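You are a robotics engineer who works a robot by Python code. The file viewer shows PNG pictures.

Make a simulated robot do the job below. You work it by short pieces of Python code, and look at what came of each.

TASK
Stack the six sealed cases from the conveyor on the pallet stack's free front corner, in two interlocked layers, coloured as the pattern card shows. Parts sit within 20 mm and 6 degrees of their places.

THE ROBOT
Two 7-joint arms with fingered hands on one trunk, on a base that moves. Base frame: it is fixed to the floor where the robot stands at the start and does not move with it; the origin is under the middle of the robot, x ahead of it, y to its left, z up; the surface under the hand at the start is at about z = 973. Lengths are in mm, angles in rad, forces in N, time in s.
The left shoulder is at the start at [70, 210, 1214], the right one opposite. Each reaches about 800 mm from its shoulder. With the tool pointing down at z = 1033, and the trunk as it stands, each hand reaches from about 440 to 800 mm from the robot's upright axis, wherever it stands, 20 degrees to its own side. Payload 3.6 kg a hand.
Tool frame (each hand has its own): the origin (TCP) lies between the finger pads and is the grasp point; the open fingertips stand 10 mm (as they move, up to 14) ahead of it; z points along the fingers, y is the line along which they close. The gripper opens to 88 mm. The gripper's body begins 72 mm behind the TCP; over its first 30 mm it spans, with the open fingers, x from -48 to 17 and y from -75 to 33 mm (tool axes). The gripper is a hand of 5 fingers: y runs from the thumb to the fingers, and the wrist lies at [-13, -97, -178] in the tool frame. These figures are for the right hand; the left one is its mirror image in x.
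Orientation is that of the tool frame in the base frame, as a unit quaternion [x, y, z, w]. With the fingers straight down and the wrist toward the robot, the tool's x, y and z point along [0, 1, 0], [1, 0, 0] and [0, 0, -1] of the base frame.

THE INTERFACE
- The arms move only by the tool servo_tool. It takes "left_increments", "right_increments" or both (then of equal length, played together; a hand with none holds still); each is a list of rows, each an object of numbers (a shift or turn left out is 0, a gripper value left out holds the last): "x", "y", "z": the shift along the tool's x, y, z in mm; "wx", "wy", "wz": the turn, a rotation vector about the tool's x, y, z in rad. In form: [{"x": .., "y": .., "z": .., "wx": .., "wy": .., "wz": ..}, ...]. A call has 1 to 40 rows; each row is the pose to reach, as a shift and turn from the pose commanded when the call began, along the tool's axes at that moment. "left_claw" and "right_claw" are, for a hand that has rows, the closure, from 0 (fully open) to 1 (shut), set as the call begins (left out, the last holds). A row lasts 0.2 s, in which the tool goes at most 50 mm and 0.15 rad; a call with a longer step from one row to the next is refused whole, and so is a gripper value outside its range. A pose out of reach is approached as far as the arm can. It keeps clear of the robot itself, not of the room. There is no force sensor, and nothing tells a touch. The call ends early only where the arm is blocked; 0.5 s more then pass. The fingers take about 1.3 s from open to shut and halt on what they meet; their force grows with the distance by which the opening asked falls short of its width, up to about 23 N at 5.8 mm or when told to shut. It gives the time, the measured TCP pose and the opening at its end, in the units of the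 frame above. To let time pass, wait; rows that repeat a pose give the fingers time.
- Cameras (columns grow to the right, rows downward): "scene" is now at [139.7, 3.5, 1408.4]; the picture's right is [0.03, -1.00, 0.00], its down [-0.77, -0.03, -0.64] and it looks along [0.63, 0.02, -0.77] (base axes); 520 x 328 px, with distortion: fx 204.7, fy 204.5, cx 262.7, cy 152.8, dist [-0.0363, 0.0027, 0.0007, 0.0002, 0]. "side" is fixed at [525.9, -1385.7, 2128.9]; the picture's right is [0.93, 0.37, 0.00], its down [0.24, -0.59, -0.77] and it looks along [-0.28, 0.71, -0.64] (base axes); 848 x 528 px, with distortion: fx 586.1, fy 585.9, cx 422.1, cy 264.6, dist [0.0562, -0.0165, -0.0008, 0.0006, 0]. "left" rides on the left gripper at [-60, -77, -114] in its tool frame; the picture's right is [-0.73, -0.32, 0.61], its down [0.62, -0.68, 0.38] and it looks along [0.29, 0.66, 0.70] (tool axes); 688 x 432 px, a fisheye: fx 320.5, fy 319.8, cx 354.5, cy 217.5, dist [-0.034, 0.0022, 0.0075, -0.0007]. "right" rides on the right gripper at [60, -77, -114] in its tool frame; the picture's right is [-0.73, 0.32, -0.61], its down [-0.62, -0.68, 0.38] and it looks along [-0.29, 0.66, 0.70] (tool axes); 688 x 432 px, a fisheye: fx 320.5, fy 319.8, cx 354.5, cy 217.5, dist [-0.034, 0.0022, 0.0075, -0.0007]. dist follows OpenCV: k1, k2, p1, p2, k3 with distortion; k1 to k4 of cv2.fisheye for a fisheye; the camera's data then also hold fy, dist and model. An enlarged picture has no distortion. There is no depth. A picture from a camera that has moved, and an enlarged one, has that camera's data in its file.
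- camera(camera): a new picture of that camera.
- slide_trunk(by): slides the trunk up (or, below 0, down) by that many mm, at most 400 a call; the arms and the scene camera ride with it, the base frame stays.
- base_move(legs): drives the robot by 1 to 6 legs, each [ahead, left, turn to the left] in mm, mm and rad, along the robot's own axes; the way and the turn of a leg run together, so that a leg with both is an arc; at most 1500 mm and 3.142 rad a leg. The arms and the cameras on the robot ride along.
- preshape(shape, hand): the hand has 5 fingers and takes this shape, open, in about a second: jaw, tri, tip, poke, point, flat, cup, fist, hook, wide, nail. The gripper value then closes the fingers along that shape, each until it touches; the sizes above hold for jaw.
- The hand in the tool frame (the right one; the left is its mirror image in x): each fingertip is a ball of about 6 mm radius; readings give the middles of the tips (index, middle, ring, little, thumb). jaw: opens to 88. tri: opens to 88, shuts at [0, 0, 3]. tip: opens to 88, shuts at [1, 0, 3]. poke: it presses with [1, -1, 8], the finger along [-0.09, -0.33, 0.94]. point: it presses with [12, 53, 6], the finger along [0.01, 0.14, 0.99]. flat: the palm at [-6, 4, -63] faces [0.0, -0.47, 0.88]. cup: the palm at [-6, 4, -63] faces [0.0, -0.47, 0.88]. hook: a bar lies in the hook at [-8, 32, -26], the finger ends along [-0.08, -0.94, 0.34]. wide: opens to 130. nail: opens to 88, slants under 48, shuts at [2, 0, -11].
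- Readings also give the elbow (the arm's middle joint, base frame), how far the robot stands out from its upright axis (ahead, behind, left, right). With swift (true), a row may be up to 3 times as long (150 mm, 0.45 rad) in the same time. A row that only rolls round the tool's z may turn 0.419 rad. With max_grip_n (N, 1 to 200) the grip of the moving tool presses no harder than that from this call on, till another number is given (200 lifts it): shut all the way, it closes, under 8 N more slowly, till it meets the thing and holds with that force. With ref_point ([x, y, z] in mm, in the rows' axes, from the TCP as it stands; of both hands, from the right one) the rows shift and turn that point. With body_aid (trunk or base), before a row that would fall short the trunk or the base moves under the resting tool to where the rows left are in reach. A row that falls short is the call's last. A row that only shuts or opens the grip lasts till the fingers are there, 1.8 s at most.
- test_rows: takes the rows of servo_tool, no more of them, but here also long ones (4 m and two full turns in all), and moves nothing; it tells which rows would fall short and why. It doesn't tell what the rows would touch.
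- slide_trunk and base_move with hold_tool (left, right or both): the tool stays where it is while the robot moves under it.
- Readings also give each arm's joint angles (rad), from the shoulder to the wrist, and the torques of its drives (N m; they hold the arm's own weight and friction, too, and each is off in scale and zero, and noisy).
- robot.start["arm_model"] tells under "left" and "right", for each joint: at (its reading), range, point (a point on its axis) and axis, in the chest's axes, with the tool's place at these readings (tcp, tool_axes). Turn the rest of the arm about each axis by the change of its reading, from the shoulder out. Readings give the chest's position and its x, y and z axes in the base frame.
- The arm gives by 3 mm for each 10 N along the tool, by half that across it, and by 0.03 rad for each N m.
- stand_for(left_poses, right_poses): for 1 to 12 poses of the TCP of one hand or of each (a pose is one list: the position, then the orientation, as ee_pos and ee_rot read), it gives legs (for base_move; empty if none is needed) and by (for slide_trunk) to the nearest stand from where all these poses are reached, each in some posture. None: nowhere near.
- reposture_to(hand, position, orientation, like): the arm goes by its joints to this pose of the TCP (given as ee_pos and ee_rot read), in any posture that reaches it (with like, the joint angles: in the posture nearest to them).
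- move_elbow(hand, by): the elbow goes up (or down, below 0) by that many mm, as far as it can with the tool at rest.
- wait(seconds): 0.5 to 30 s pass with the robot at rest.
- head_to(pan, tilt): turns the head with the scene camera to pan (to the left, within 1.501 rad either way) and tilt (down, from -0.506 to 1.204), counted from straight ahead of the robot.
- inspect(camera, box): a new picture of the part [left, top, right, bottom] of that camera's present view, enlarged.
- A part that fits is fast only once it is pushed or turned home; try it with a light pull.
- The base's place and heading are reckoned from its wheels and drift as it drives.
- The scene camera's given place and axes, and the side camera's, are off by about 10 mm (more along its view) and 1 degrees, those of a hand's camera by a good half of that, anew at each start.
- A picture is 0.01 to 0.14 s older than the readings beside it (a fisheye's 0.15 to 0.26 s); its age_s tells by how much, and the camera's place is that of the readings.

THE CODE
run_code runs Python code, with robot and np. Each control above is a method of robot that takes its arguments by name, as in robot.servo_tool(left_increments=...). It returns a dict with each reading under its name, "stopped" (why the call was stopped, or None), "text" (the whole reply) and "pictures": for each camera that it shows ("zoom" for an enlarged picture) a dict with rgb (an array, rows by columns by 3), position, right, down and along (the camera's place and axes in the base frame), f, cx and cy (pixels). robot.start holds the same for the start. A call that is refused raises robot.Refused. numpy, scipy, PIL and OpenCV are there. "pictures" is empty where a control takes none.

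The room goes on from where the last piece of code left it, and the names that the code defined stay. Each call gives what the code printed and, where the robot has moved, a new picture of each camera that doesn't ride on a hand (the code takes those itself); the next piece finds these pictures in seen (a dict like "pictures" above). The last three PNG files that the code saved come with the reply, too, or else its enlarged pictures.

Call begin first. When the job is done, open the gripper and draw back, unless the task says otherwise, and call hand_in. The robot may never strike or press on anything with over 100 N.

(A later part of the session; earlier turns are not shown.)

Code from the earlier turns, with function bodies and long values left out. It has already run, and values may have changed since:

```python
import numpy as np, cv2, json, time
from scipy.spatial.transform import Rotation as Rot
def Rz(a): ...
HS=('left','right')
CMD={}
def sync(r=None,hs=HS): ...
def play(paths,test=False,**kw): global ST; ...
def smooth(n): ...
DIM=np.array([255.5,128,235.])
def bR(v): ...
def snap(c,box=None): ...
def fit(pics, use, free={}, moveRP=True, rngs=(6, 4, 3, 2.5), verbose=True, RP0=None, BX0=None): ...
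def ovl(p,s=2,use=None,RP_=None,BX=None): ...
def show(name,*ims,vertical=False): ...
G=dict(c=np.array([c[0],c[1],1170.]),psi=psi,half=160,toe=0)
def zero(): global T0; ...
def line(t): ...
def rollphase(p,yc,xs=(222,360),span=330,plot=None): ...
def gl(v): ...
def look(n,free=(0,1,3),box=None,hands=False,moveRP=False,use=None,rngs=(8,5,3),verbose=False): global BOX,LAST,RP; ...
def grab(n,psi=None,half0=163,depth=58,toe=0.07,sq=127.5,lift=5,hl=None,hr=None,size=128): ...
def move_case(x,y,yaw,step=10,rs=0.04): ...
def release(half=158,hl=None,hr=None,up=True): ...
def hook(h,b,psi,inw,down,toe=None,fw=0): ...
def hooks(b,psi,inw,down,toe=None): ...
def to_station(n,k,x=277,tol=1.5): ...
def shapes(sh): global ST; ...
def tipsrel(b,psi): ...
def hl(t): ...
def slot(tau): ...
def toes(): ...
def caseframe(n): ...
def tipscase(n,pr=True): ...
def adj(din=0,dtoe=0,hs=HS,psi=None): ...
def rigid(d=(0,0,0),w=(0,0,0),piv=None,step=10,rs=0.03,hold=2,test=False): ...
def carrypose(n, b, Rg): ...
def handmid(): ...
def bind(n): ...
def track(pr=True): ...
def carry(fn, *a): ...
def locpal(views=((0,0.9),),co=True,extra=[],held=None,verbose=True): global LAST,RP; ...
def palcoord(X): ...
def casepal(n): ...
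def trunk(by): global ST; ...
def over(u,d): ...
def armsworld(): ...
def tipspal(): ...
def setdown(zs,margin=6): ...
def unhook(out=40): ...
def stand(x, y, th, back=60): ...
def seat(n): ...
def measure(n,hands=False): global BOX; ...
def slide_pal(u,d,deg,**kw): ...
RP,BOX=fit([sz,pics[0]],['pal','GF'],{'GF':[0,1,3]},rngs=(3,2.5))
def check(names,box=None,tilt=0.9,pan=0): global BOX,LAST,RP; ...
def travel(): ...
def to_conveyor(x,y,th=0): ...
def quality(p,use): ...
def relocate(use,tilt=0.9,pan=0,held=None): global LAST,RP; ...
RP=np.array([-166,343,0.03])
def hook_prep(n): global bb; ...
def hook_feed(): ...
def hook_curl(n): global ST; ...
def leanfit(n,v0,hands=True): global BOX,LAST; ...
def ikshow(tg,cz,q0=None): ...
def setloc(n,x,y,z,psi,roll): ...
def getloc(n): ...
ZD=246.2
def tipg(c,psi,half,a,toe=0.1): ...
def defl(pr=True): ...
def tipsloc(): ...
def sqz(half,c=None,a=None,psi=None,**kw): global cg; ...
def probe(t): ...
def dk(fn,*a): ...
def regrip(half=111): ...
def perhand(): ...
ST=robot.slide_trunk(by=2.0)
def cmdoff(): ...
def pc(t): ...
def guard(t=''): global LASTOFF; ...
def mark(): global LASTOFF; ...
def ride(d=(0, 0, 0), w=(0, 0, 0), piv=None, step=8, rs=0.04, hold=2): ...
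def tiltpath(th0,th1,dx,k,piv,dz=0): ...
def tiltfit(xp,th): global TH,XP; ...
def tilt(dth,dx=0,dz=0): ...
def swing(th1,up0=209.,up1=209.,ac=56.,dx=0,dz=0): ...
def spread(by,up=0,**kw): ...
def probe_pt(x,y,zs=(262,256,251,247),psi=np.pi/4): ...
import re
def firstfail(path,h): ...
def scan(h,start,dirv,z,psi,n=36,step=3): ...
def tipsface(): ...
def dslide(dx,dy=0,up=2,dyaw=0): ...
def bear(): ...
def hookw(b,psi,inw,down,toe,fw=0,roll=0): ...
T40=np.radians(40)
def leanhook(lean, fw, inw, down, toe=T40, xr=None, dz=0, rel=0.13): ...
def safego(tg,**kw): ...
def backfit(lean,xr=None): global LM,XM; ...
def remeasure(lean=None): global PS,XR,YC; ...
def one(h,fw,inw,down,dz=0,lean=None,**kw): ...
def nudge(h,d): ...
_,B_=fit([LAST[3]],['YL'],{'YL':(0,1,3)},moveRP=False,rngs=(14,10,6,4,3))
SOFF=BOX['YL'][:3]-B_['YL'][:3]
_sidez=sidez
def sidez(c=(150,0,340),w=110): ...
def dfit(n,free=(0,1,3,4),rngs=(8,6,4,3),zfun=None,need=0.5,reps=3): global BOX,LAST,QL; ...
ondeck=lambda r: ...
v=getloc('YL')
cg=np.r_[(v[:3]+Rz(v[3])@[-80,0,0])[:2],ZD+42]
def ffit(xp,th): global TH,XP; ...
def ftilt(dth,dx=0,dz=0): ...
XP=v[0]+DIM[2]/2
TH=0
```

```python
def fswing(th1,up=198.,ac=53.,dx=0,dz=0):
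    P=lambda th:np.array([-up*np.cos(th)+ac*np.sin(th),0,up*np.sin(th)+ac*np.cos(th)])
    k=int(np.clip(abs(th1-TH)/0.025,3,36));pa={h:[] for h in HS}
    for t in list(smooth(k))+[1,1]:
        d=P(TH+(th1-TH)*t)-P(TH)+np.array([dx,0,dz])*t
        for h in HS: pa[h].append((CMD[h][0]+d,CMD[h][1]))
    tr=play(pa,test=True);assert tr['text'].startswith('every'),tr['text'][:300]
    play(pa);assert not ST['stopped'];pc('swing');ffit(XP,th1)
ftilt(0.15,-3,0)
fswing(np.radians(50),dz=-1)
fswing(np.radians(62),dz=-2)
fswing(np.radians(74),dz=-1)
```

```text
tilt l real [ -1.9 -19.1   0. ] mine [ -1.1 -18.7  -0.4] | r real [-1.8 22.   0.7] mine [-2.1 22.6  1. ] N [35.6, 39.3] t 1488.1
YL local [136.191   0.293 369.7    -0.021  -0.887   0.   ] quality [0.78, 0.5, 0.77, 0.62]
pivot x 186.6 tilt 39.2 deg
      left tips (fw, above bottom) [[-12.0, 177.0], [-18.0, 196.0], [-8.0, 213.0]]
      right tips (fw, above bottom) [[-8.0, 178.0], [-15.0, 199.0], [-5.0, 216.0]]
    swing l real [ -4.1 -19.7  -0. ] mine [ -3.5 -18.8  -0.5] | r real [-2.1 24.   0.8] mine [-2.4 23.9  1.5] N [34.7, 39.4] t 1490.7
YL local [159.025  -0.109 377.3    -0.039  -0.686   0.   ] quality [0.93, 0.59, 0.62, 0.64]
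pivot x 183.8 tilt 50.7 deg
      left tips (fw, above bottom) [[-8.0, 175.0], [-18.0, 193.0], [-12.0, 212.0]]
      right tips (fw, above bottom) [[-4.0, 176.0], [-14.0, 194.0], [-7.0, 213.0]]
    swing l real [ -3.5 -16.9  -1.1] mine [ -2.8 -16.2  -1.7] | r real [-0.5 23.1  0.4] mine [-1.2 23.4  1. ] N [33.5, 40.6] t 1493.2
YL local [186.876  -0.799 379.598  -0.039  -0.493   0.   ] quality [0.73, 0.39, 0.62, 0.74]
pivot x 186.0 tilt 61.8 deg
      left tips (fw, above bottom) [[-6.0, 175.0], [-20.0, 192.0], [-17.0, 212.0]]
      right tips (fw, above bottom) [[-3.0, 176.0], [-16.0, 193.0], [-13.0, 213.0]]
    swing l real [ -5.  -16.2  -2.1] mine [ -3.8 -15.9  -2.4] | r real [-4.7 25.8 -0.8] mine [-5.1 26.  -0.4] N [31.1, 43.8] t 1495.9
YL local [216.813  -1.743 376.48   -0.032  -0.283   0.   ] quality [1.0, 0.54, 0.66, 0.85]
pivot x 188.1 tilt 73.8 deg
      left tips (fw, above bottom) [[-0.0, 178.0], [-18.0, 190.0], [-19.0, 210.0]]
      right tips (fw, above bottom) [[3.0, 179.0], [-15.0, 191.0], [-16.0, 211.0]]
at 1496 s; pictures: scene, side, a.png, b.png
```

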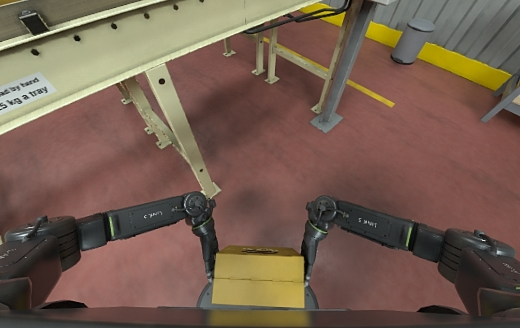

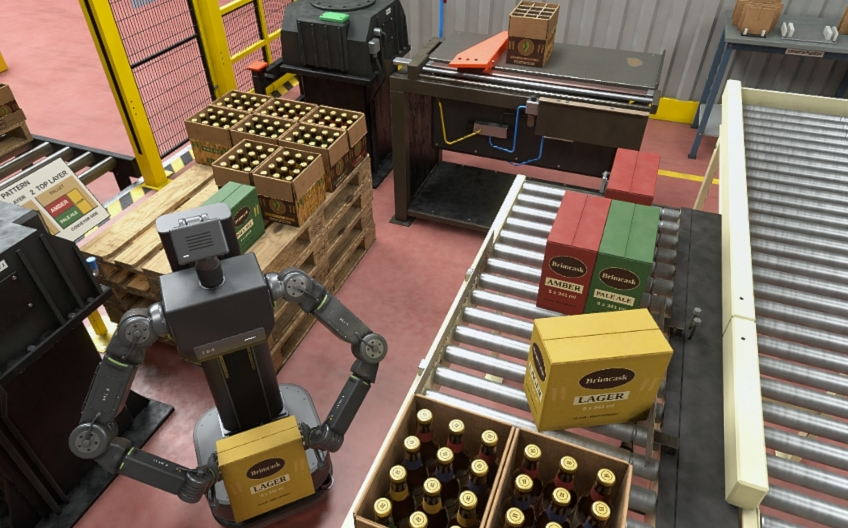

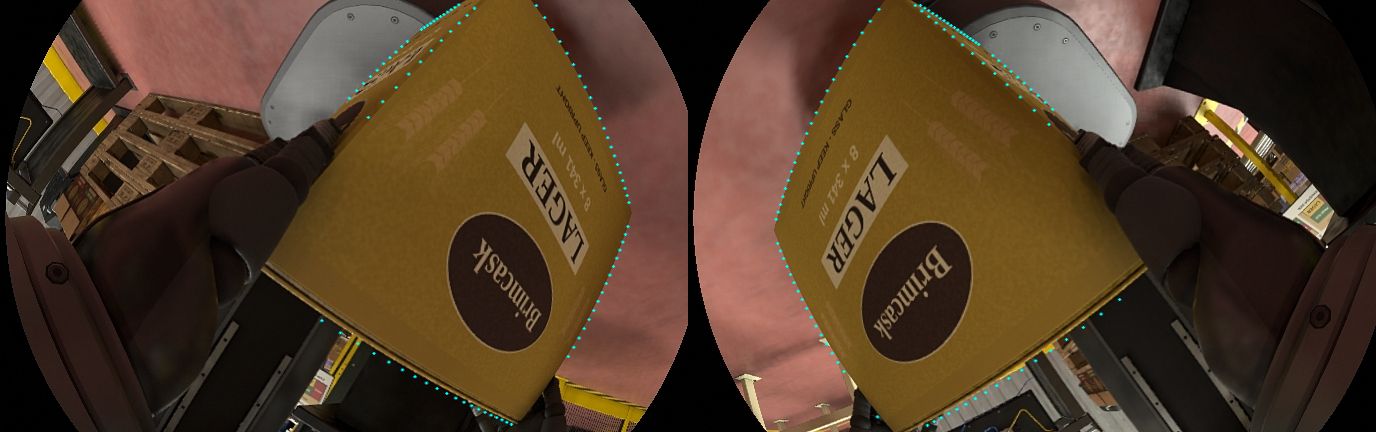

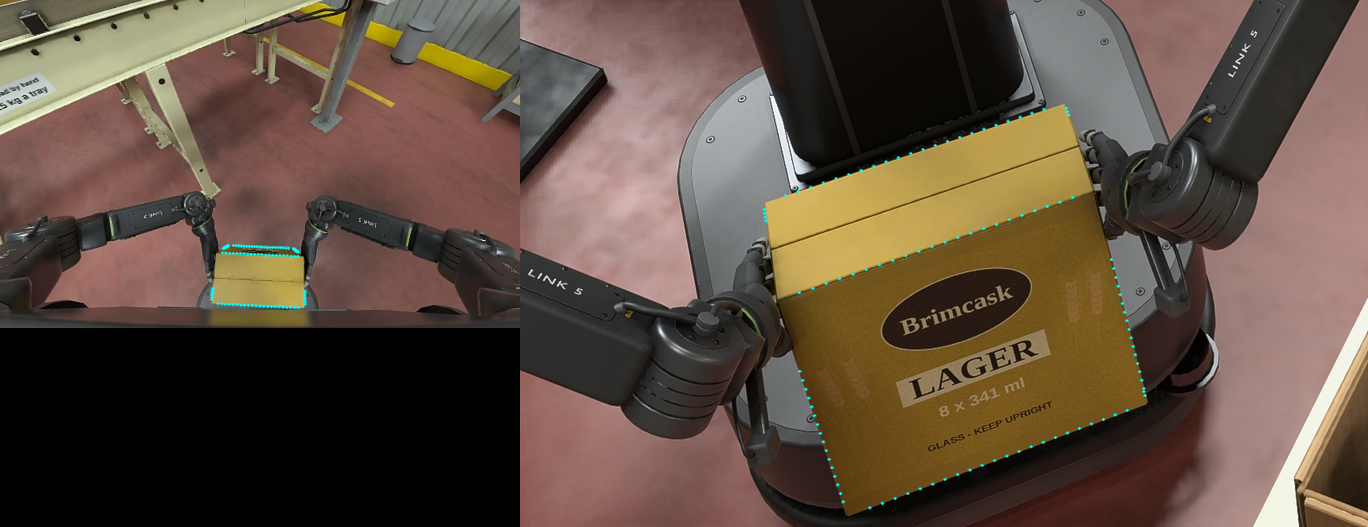

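```python
safego({'left':(CMD['left'][0]+[0,-3,0],CMD['left'][1]),'right':(CMD['right'][0]+[0,-6,0],CMD['right'][1])},step=2);pc('even')
def sideways(dy): rigid([0,dy,0],step=2,hold=1)
fswing(np.radians(81),up=192,ac=52,dz=1);sideways(-1)
fswing(np.radians(86.5),up=192,ac=52,dz=0);pc('now')
```

```text
even l real [ -6.2 -18.6  -1.1] mine [ -5.3 -17.9  -1.6] | r real [-3.2 20.1  0.8] mine [-3.9 20.5  1.1] N [34.6, 34.0] t 1497.8
    swing l real [ -4.7 -18.7   0.6] mine [ -3.9 -18.4  -0.2] | r real [-4.9 21.9 -0.4] mine [-5.4 22.1  0.1] N [31.3, 35.9] t 1499.8
YL local [233.755  -4.344 370.627  -0.043  -0.131   0.   ] quality [1.0, 0.58, 0.44, 0.8]
pivot x 185.7 tilt 82.5 deg
      left tips (fw, above bottom) [[-3.0, 179.0], [-22.0, 189.0], [-25.0, 209.0]]
      right tips (fw, above bottom) [[6.0, 184.0], [-15.0, 193.0], [-19.0, 212.0]]
    swing l real [ -5.1 -19.1  -1.1] mine [ -4.5 -18.4  -1.7] | r real [-4.8 21.3 -0.6] mine [-5.  21.6  0.3] N [34.9, 36.3] t 1502.5
YL local [239.738  -3.662 365.156  -0.041  -0.03    0.   ] quality [0.84, 0.74, 0.8, 0.81]
pivot x 179.4 tilt 88.3 deg
      left tips (fw, above bottom) [[-2.0, 183.0], [-20.0, 192.0], [-27.0, 211.0]]
      right tips (fw, above bottom) [[4.0, 187.0], [-15.0, 194.0], [-22.0, 213.0]]
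    now l real [ -5.1 -19.1  -1.1] mine [ -4.5 -18.4  -1.7] | r real [-4.8 21.3 -0.6] mine [-5.  21.6  0.3] N [34.9, 36.3] t 1502.5
at 1503 s; pictures: scene, side, a.png, b.png
```

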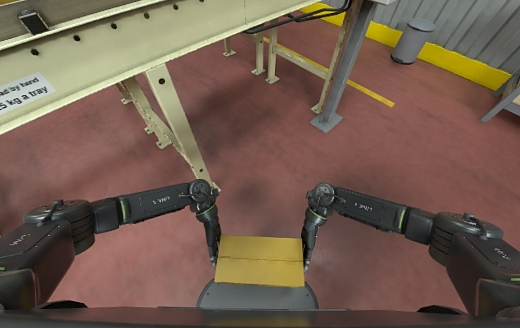

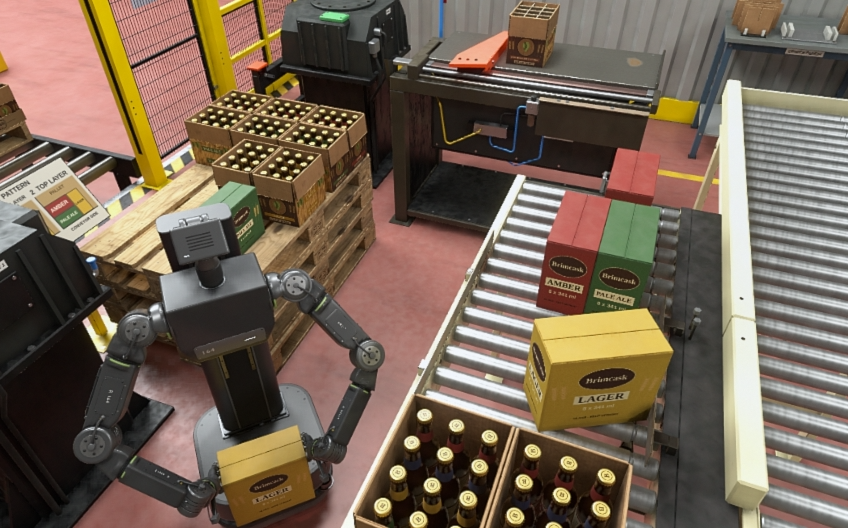

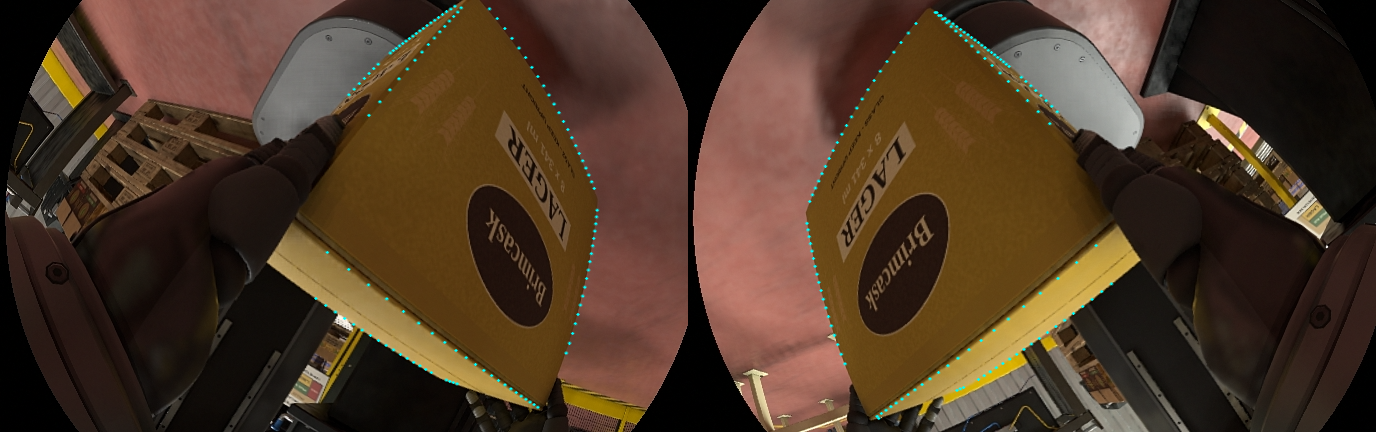

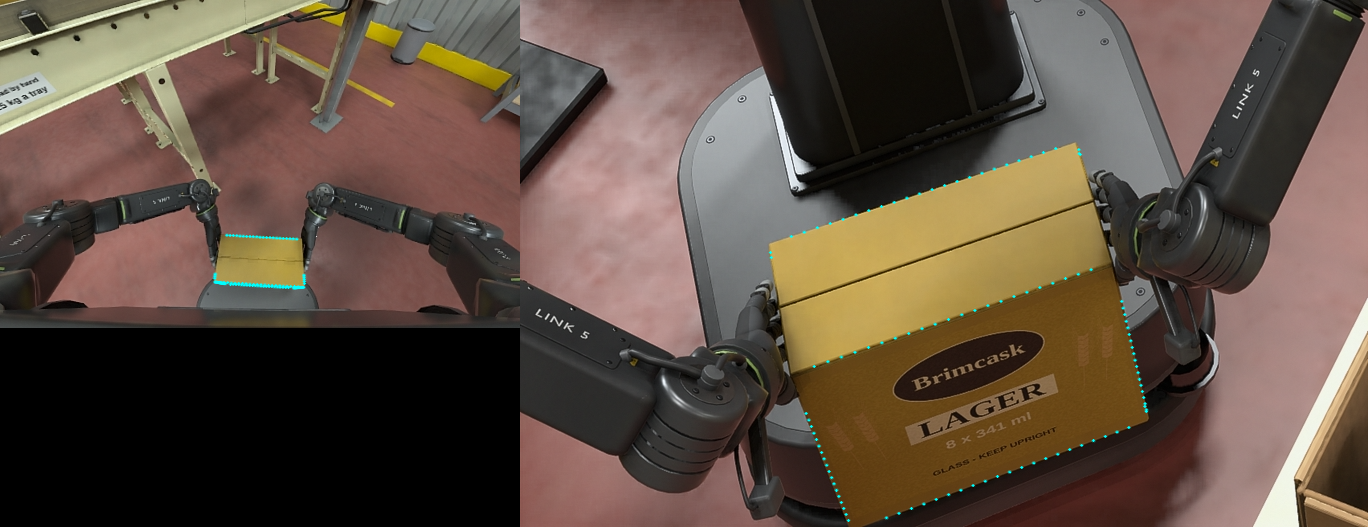

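```python
rigid([8,0,0],step=2);pc('landed');ffit(XP,np.pi/2)
assert abs(TH-np.pi/2)<0.02 and XP<192
G['psi']=getloc('YL')[3]
for by in (8,7,5,4):
    spread(by,step=2.5);dfit('YL',zfun=ondeck,rngs=(6,4,3));assert abs(BOX['YL'][4])<0.025
spread(22);sync();BOX['YL'][4]=0;BOX['YL'][2]=ondeck(0);dfit('YL',free=(0,1,3))
v=getloc('YL');G.update(psi=v[3],a=1.5);cg=np.array([v[0]-4,v[1],ZD+48])
safego(tipg(cg+[0,0,130],v[3],165,1.5),step=12,rs=0.07);safego(tipg(cg,v[3],155,1.5),step=15);sync();zero()
safego(tipg(cg,v[3],110,1.5),step=5,hold=3);pc('grip');dfit('YL',zfun=ondeck)
```

```text
landed l real [ -4.6 -18.3   0.8] mine [ -3.5 -17.6   0.3] | r real [-3.1 22.1  0.1] mine [-3.3 22.3  0.9] N [33.6, 35.1] t 1504.3
YL local [243.779  -3.654 363.582  -0.037   0.004   0.   ] quality [0.92, 0.97, 0.84, 0.81]
pivot x 179.4 tilt 90.2 deg
      left tips (fw, above bottom) [[1.0, 183.0], [-19.0, 190.0], [-26.0, 208.0]]
      right tips (fw, above bottom) [[4.0, 188.0], [-15.0, 194.0], [-22.0, 212.0]]
YL local [244.167  -5.016 363.458  -0.034  -0.003   0.   ] quality [0.86, 0.72, 0.39, 0.7]
YL local [244.217  -3.781 363.808  -0.035   0.008   0.   ] quality [0.94, 0.69, 0.92, 0.65]
YL local [243.782  -3.548 363.596  -0.037   0.005   0.   ] quality [0.86, 0.52, 0.82, 0.78]
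YL local [243.747  -3.767 363.556  -0.039   0.004   0.   ] quality [0.87, 0.52, 0.88, 0.81]
YL local [243.755  -4.248 363.297  -0.042   0.      0.   ] quality [0.87, 0.71, 0.71, 0.83]
    grip l real [ -1.5 -17.9  -0.2] mine [ -0.6 -18.2  -0.1] | r real [-1.  17.9  0.4] mine [-0.2 18.1 -0.2] N [31.8, 30.0] t 1524.0
YL local [244.342  -4.08  363.307  -0.043   0.      0.   ] quality [0.89, 1.0, 0.71, 0.63]
at 1524 s; pictures: scene, side, a.png, b.png
```

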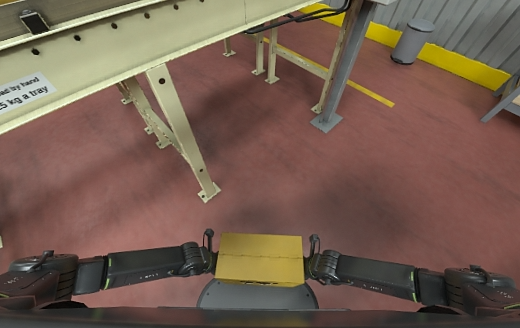

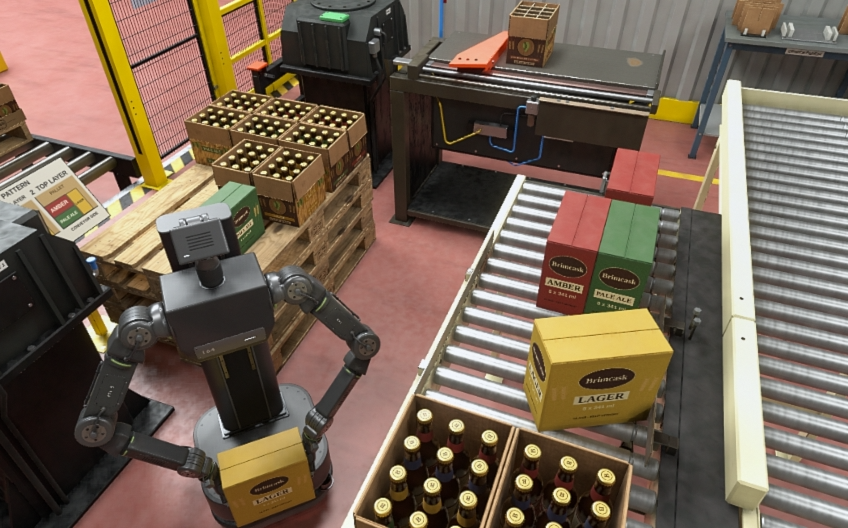

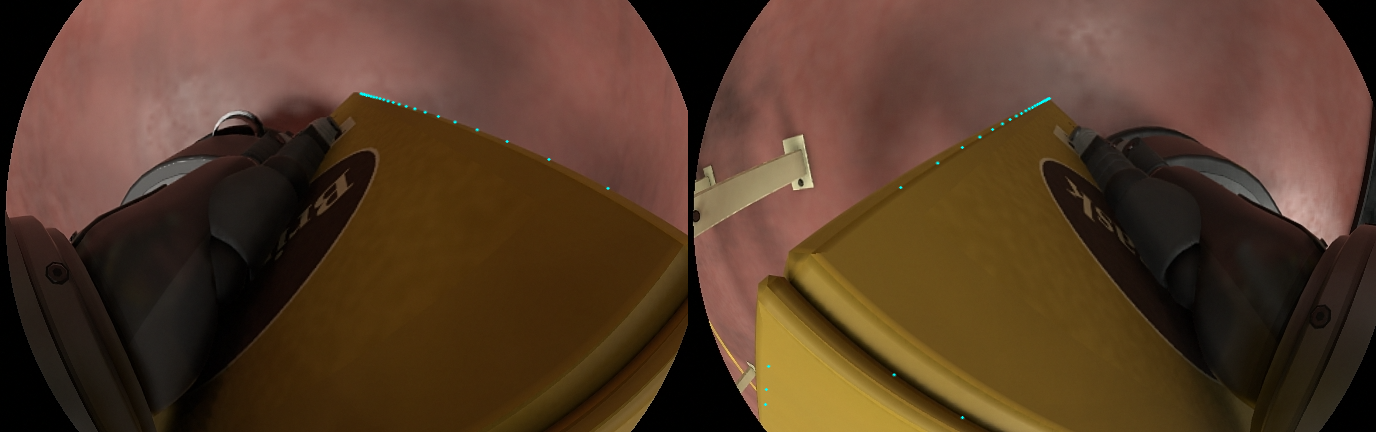

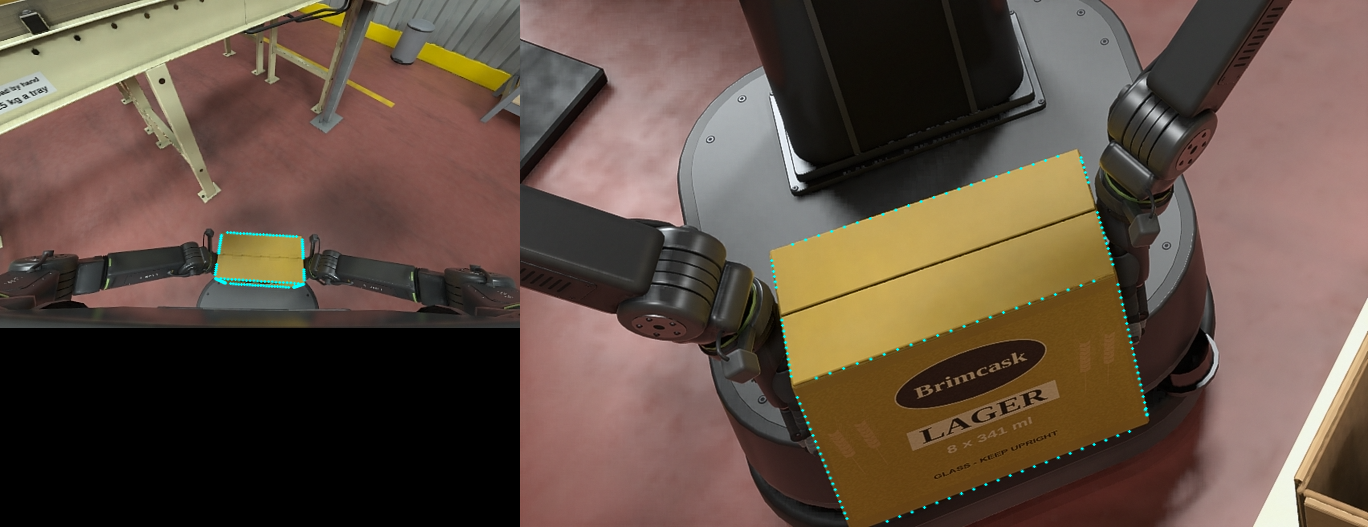

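```python
def dslide(dx,dy=0,up=1,dyaw=0):
    v=getloc('YL');ride([dx,dy,up],w=[0,0,dyaw],piv=v[:3],step=4);pc('slide')
    setloc('YL',v[0]+dx*0.8,v[1]+dy,ondeck(0),v[3]+dyaw,0);dfit('YL',rngs=(10,6,4,3),zfun=ondeck)
ride([0,0,6]);dslide(20,dy=4,dyaw=0.05)
ride([-3,0,-10],step=3);pc('pressed');dfit('YL',zfun=ondeck);l4=BOX['YL'][4];x4=getloc('YL')[0];tipsface()
```

```text
slide l real [  3.1 -16.8   2.4] mine [  3.8 -17.5   2.2] | r real [ 3.9 23.3  1.5] mine [ 5.  23.6  0.8] N [28.2, 34.1] t 1527.4
YL local [266.711  -3.269 371.88    0.017   0.158   0.   ] quality [0.94, 0.86, 0.78, 0.39]
    pressed l real [ -1.4 -16.1  -1.9] mine [ -0.6 -16.6  -1.5] | r real [-2.2 23.7 -2.7] mine [-1.3 23.8 -3. ] N [25.2, 32.7] t 1529.2
YL local [273.224  -2.485 372.781  -0.01    0.178   0.   ] quality [0.77, 0.23, 0.12, 0.45]
Traceback (most recent call last):
  File "code133", line 5, in <module>
    ride([-3,0,-10],step=3);pc('pressed');dfit('YL',zfun=ondeck);l4=BOX['YL'][4];x4=getloc('YL')[0];tipsface()
                                          ~~~~^^^^^^^^^^^^^^^^^^
  File "code127", line 13, in dfit
    assert np.nanmean(QL)>need,'poor fit'
           ^^^^^^^^^^^^^^^^^^^
AssertionError: poor fit
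at 1529 s; pictures: scene, side, a.png, b.png
```

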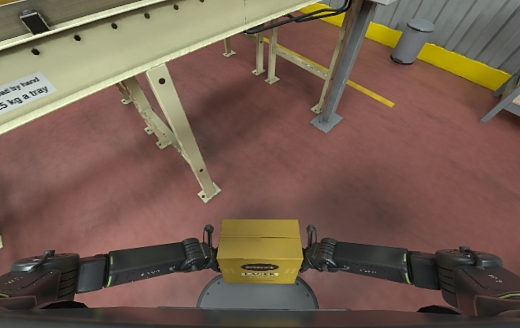

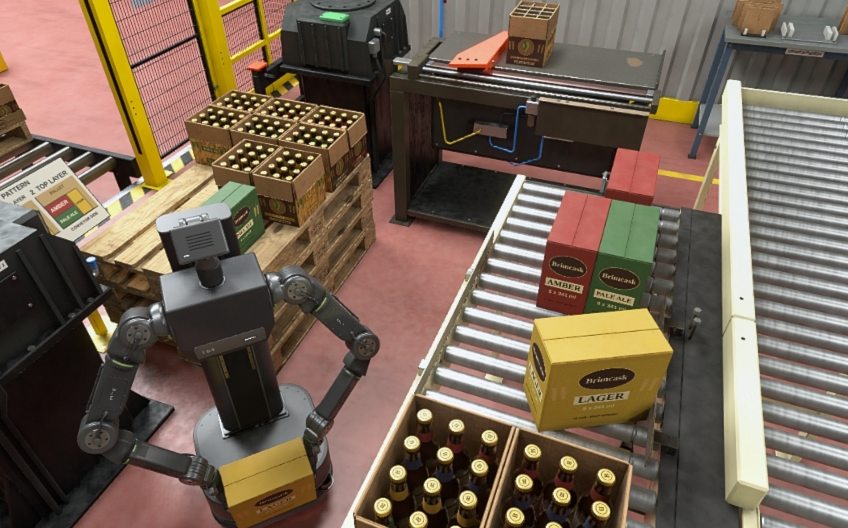

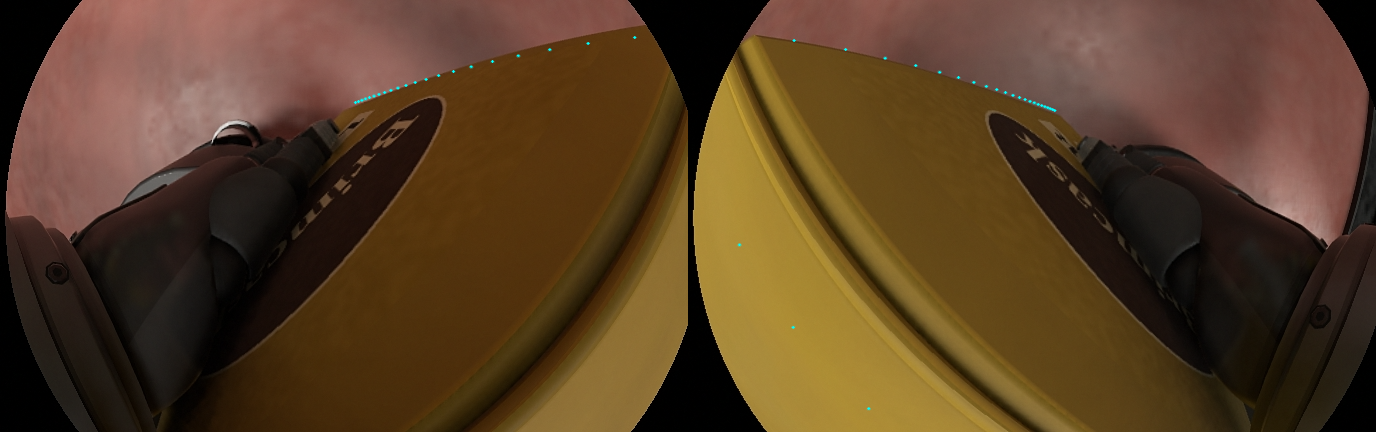

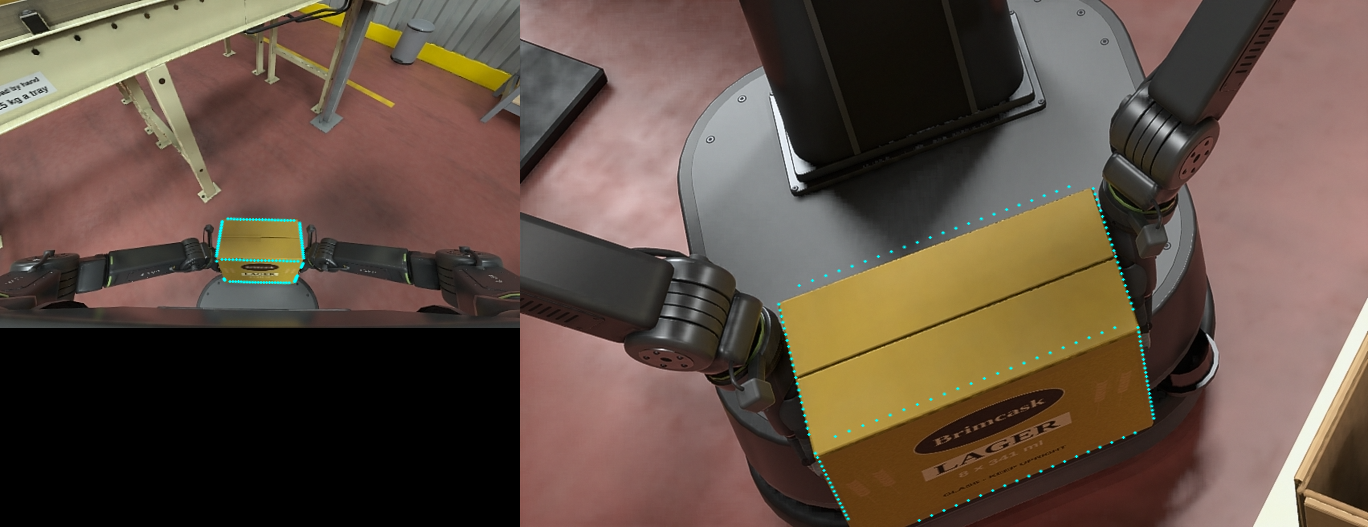

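```python
rigid([-3,-2,0],w=[0,-0.2,0],piv=[265,0,ZD],step=3,rs=0.03);pc('rolled back')
setloc('YL',251,-3,ondeck(0),0,0.0);dfit('YL',free=(0,1,2,3,4),rngs=(14,10,6,4,3),need=0);tipsface()
```

```text
rolled back l real [ -4.  -17.3  -2.1] mine [ -3.4 -17.6  -2. ] | r real [-3.5 20.3 -2.4] mine [-2.5 20.7 -2.9] N [27.4, 32.2] t 1531.6
YL local [247.08   -3.098 363.896  -0.002  -0.001   0.   ] quality [0.91, 0.69, 0.71, 0.72]
      left tips (fw, above bottom) [[14.0, 58.0], [1.0, 45.0], [-20.0, 45.0]]
      right tips (fw, above bottom) [[17.0, 59.0], [2.0, 45.0], [-18.0, 47.0]]
at 1532 s; pictures: scene, side, a.png, b.png
```

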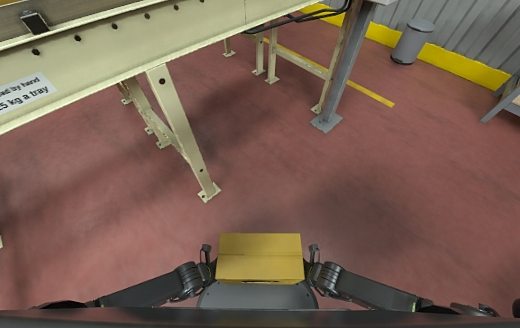

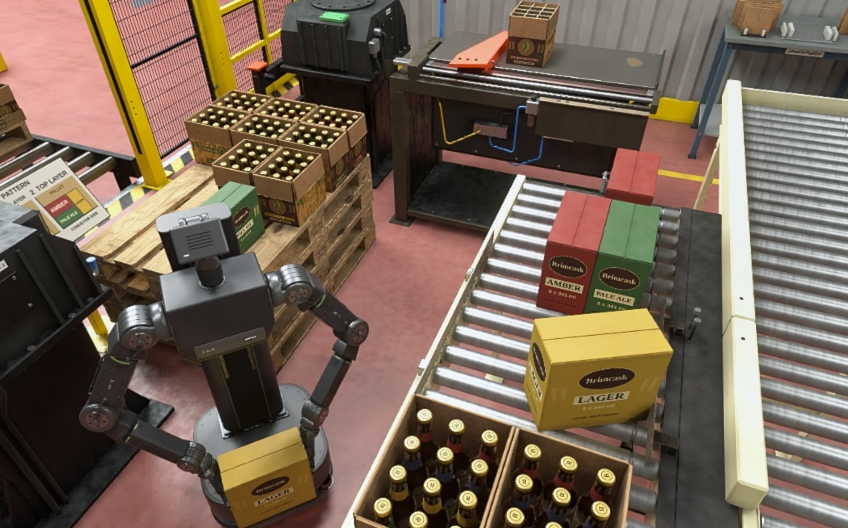

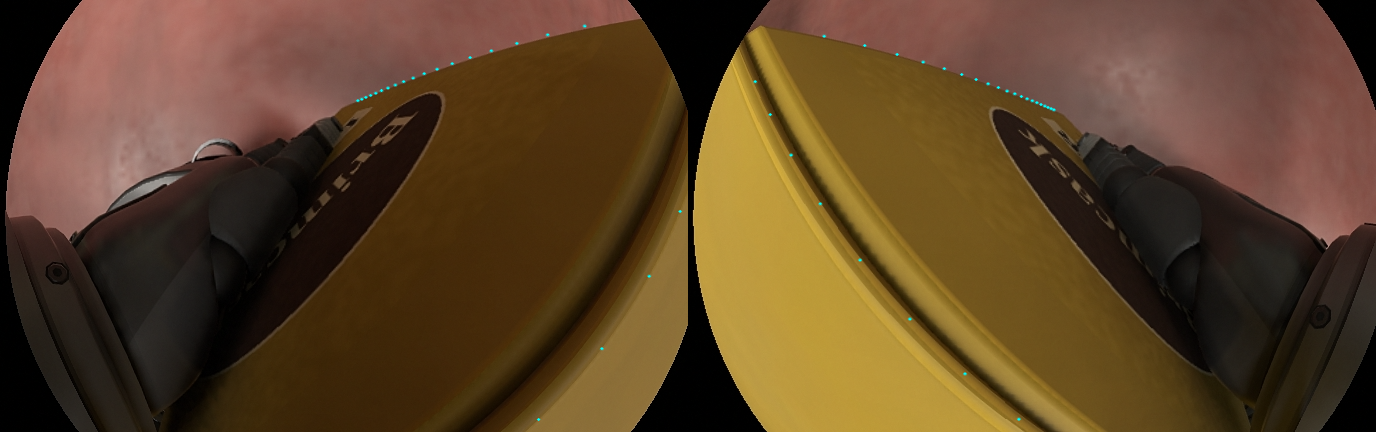

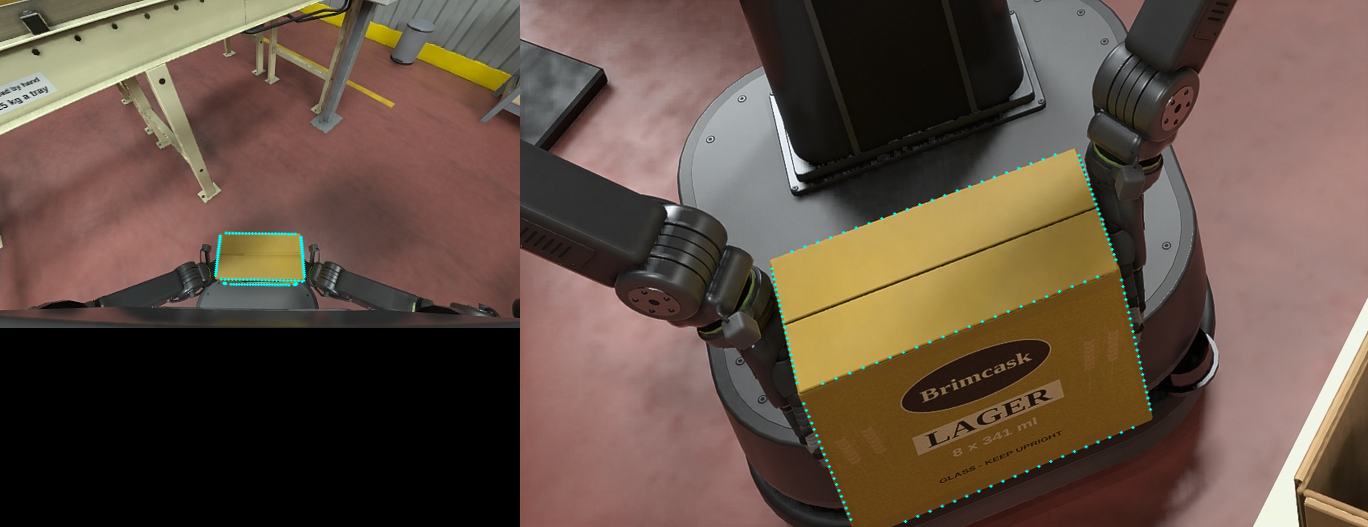

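```python
rigid([3,0,1],step=2);G['psi']=0.0
for by in (8,7,5,4):
    spread(by,step=2.5);dfit('YL',zfun=ondeck,rngs=(6,4,3));assert abs(BOX['YL'][4])<0.02
spread(35);sync()
safego(tipg([290,-3,590],0,215,1.5,toe=0.3),step=22,rs=0.07);sync()
trunk(-190);sync();shapes('wide')
v=getloc('YL');bb=np.array([v[0],v[1],ZD])
safego(hookw(bb,0,-55,-50,T40,fw=40),step=20,rs=0.07);sync()
setloc('YL',v[0],v[1],ondeck(0),v[3],0);dfit('YL',free=(0,1,3));v=getloc('YL');bb=np.array([v[0],v[1],ZD]);PS=v[3];G['psi']=PS;XR=v[0]-DIM[1]/2;YC=v[1]
for fw in (26,29,32,35):
    P=[hookw(bb,PS,-40,-20,T40,fw,roll=0.07)]+[hookw(bb,PS,i,14,T40,fw,roll=0.07) for i in range(-30,36,3)]
    r=play({h:[p[h] for p in P] for h in HS},test=True)['text'];m=re.search(r'row (\d+)',r)
    print(fw,'ok' if r.startswith('every') else 'stops at in=%d'%(-30+3*(int(m.group(1))-2)),r[:60])
```

```text
YL local [246.757  -2.679 363.317  -0.002   0.      0.   ] quality [0.9, 0.86, 0.76, 0.69]
YL local [247.049  -2.787 363.331   0.     -0.001   0.   ] quality [0.89, 0.86, 0.18, 0.71]
YL local [247.341  -3.079 363.44    0.      0.002   0.   ] quality [0.9, 1.0, 0.89, 0.77]
YL local [246.643  -2.868 363.312  -0.     -0.      0.   ] quality [0.87, 0.85, 0.67, 0.74]
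trunk None -190 793.4
YL local [247.504  -3.54  363.297  -0.002   0.      0.   ] quality [0.95, 0.79, 0.77, 0.79]
26 stops at in=18 left hand would fall short: row 18, 19, 20, 21, 22, 23 (row 
29 stops at in=27 left hand would fall short: row 21, 22, 23 (row 21: the arm 
32 stops at in=33 left hand would fall short: row 23 (row 23: the arm would me
35 ok every row is in reach
left fingertips at the last pose, as n
at 1553 s; pictures: scene, side, a.png, b.png
```

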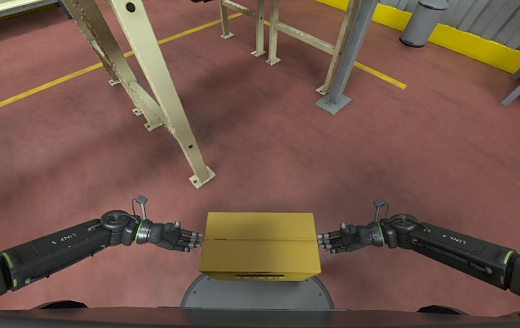

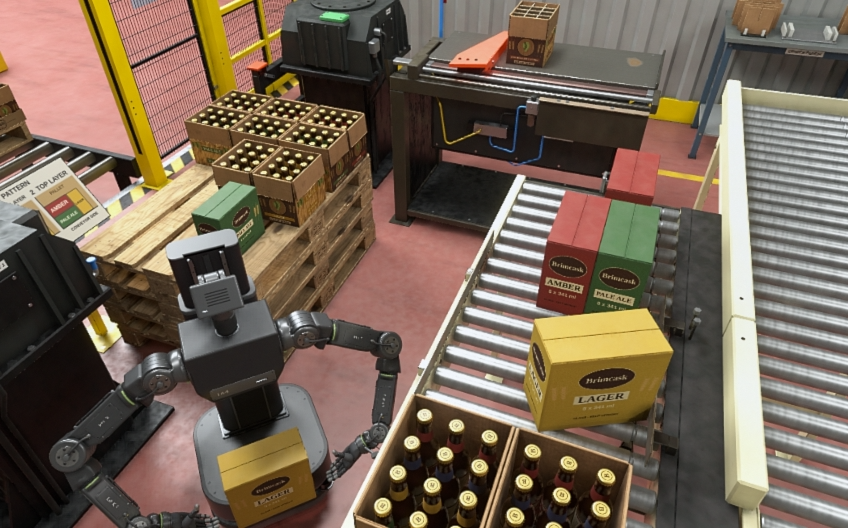

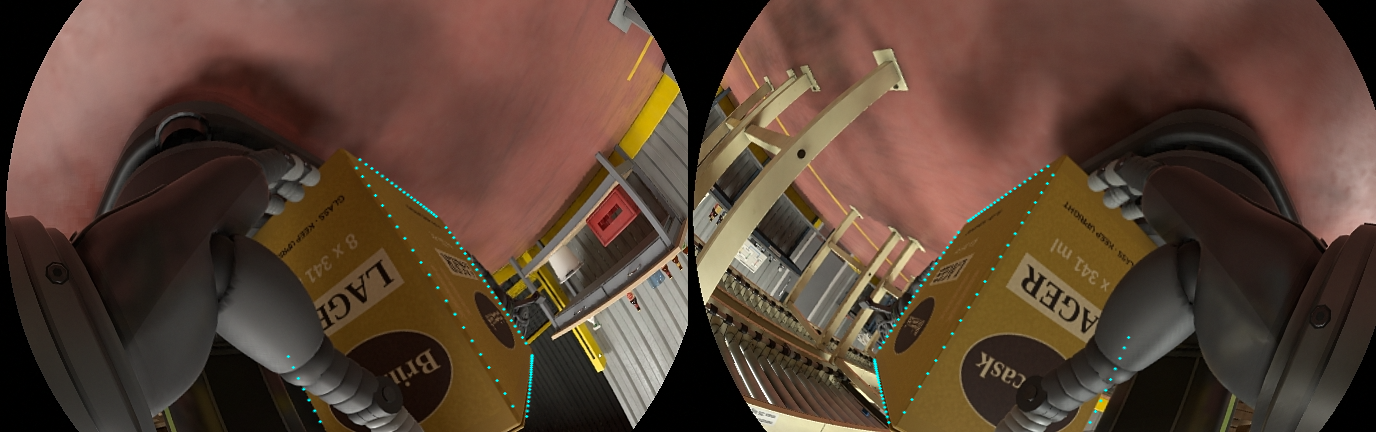

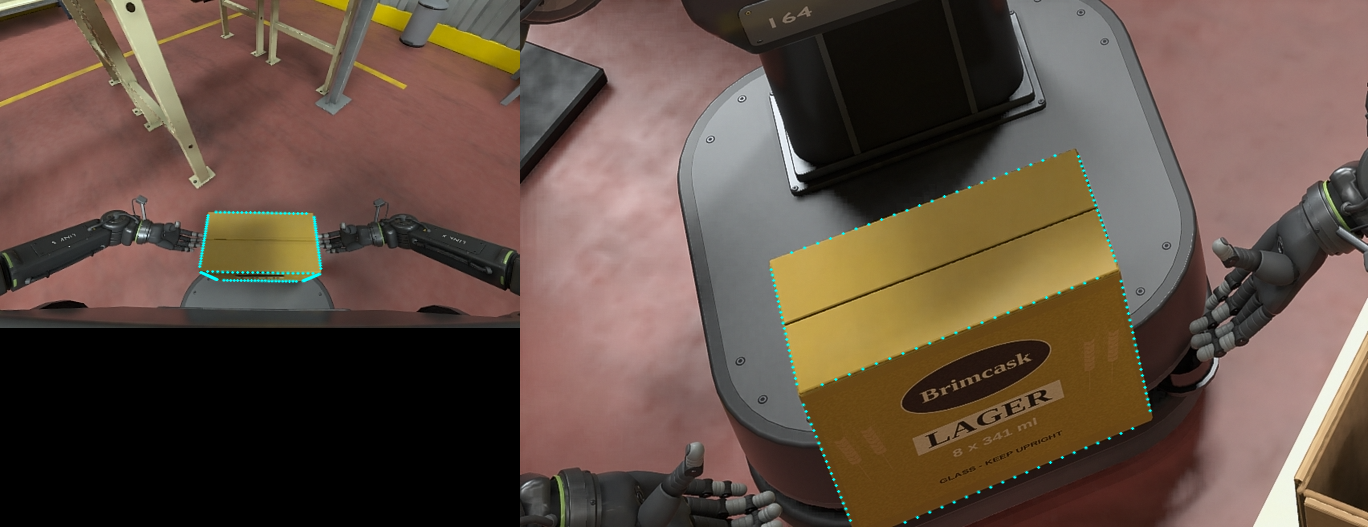

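```python
def leanhook(lean,fw,inw,down,toe=T40,xr=None,dz=0,rel=0.13):
    xr=XR if xr is None else xr;Rl=Rot.from_rotvec([0,-lean,0]).as_matrix()
    b=np.array([xr,YC,ZD+dz])+Rz(PS)@Rl@[DIM[1]/2+fw,0,-down]
    return hookw(b,PS,inw,0,toe,0,roll=rel-lean)
def remeasure(lean,xr=None):
    global XR,YC,PS,LM
    xr=XR if xr is None else xr
    c=np.array([xr,YC,ZD])+Rz(PS)@Rot.from_rotvec([0,-lean,0]).as_matrix()@[DIM[1]/2,0,DIM[2]/2]
    setloc('YL',*c,PS,-lean);dfit('YL',rngs=(12,8,6,4,3),zfun=ondeck,need=0.58)
    v=getloc('YL');PS=v[3];G['psi']=PS;LM=-v[4];Rb=Rz(-RP[2])@bR(BOX['YL']);e=v[:3]+Rb@[0,DIM[1]/2,-DIM[2]/2];XR,YC=e[0],e[1]
    print('rear edge x %.1f lean %.1f deg'%(XR,np.degrees(LM)));tipscase('YL');assert LM<0.3
safego(hookw(bb,PS,-30,15,T40,31,roll=0.06),step=10);zero()
safego(hookw(bb,PS,21,15,T40,31,roll=0.06));line('in')
safego(leanhook(0.07,30,21,7,dz=3),step=3);line('lean');remeasure(0.07)
rigid([14,0,0],step=3);line('out');remeasure(LM,XR+13)
```

```text
in N [2.2, 2.7] Fz [-2.5, -0.7] give [ 1.2 -1.   0.5] t 1559.9
   lean N [8.5, 5.4] Fz [19.6, 11.0] give [ 1.3  1.8 -2. ] t 1562.1
YL local [237.475  -3.143 368.183   0.007  -0.083   0.   ] quality [1.0, 1.0, 0.58, 0.64]
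rear edge x 183.5 lean 4.8 deg
l in [ 18.  19.  16.  -3. -12.] down [   7.    5.    4.    2. -130.] fw [47. 33. 19.  3. 61.] toe 39.9 x [ 0.991 -0.011 -0.137]
r in [ 19.  19.  16.  -4. -13.] down [   9.    7.    8.    4. -128.] fw [44. 31. 18.  2. 59.] toe 39.8 x [ 0.991 -0.003 -0.134]
   out N [6.8, 7.4] Fz [17.8, 8.4] give [-1.   1.6 -2.9] t 1564.1
YL local [244.981  -4.052 367.789  -0.023  -0.076   0.   ] quality [1.0, 0.76, 0.69, 0.83]
rear edge x 190.1 lean 4.4 deg
l in [ 18.  19.  17.  -2. -13.] down [   7.    7.    5.    2. -129.] fw [48. 34. 20.  4. 62.] toe 40.2 x [ 0.99   0.016 -0.138]
r in [ 18.  18.  15.  -5. -11.] down [   8.    8.    7.    5. -127.] fw [53. 39. 25. 10. 68.] toe 39.3 x [ 0.99   0.028 -0.137]
at 1564 s; pictures: scene, side, a.png, b.png
```

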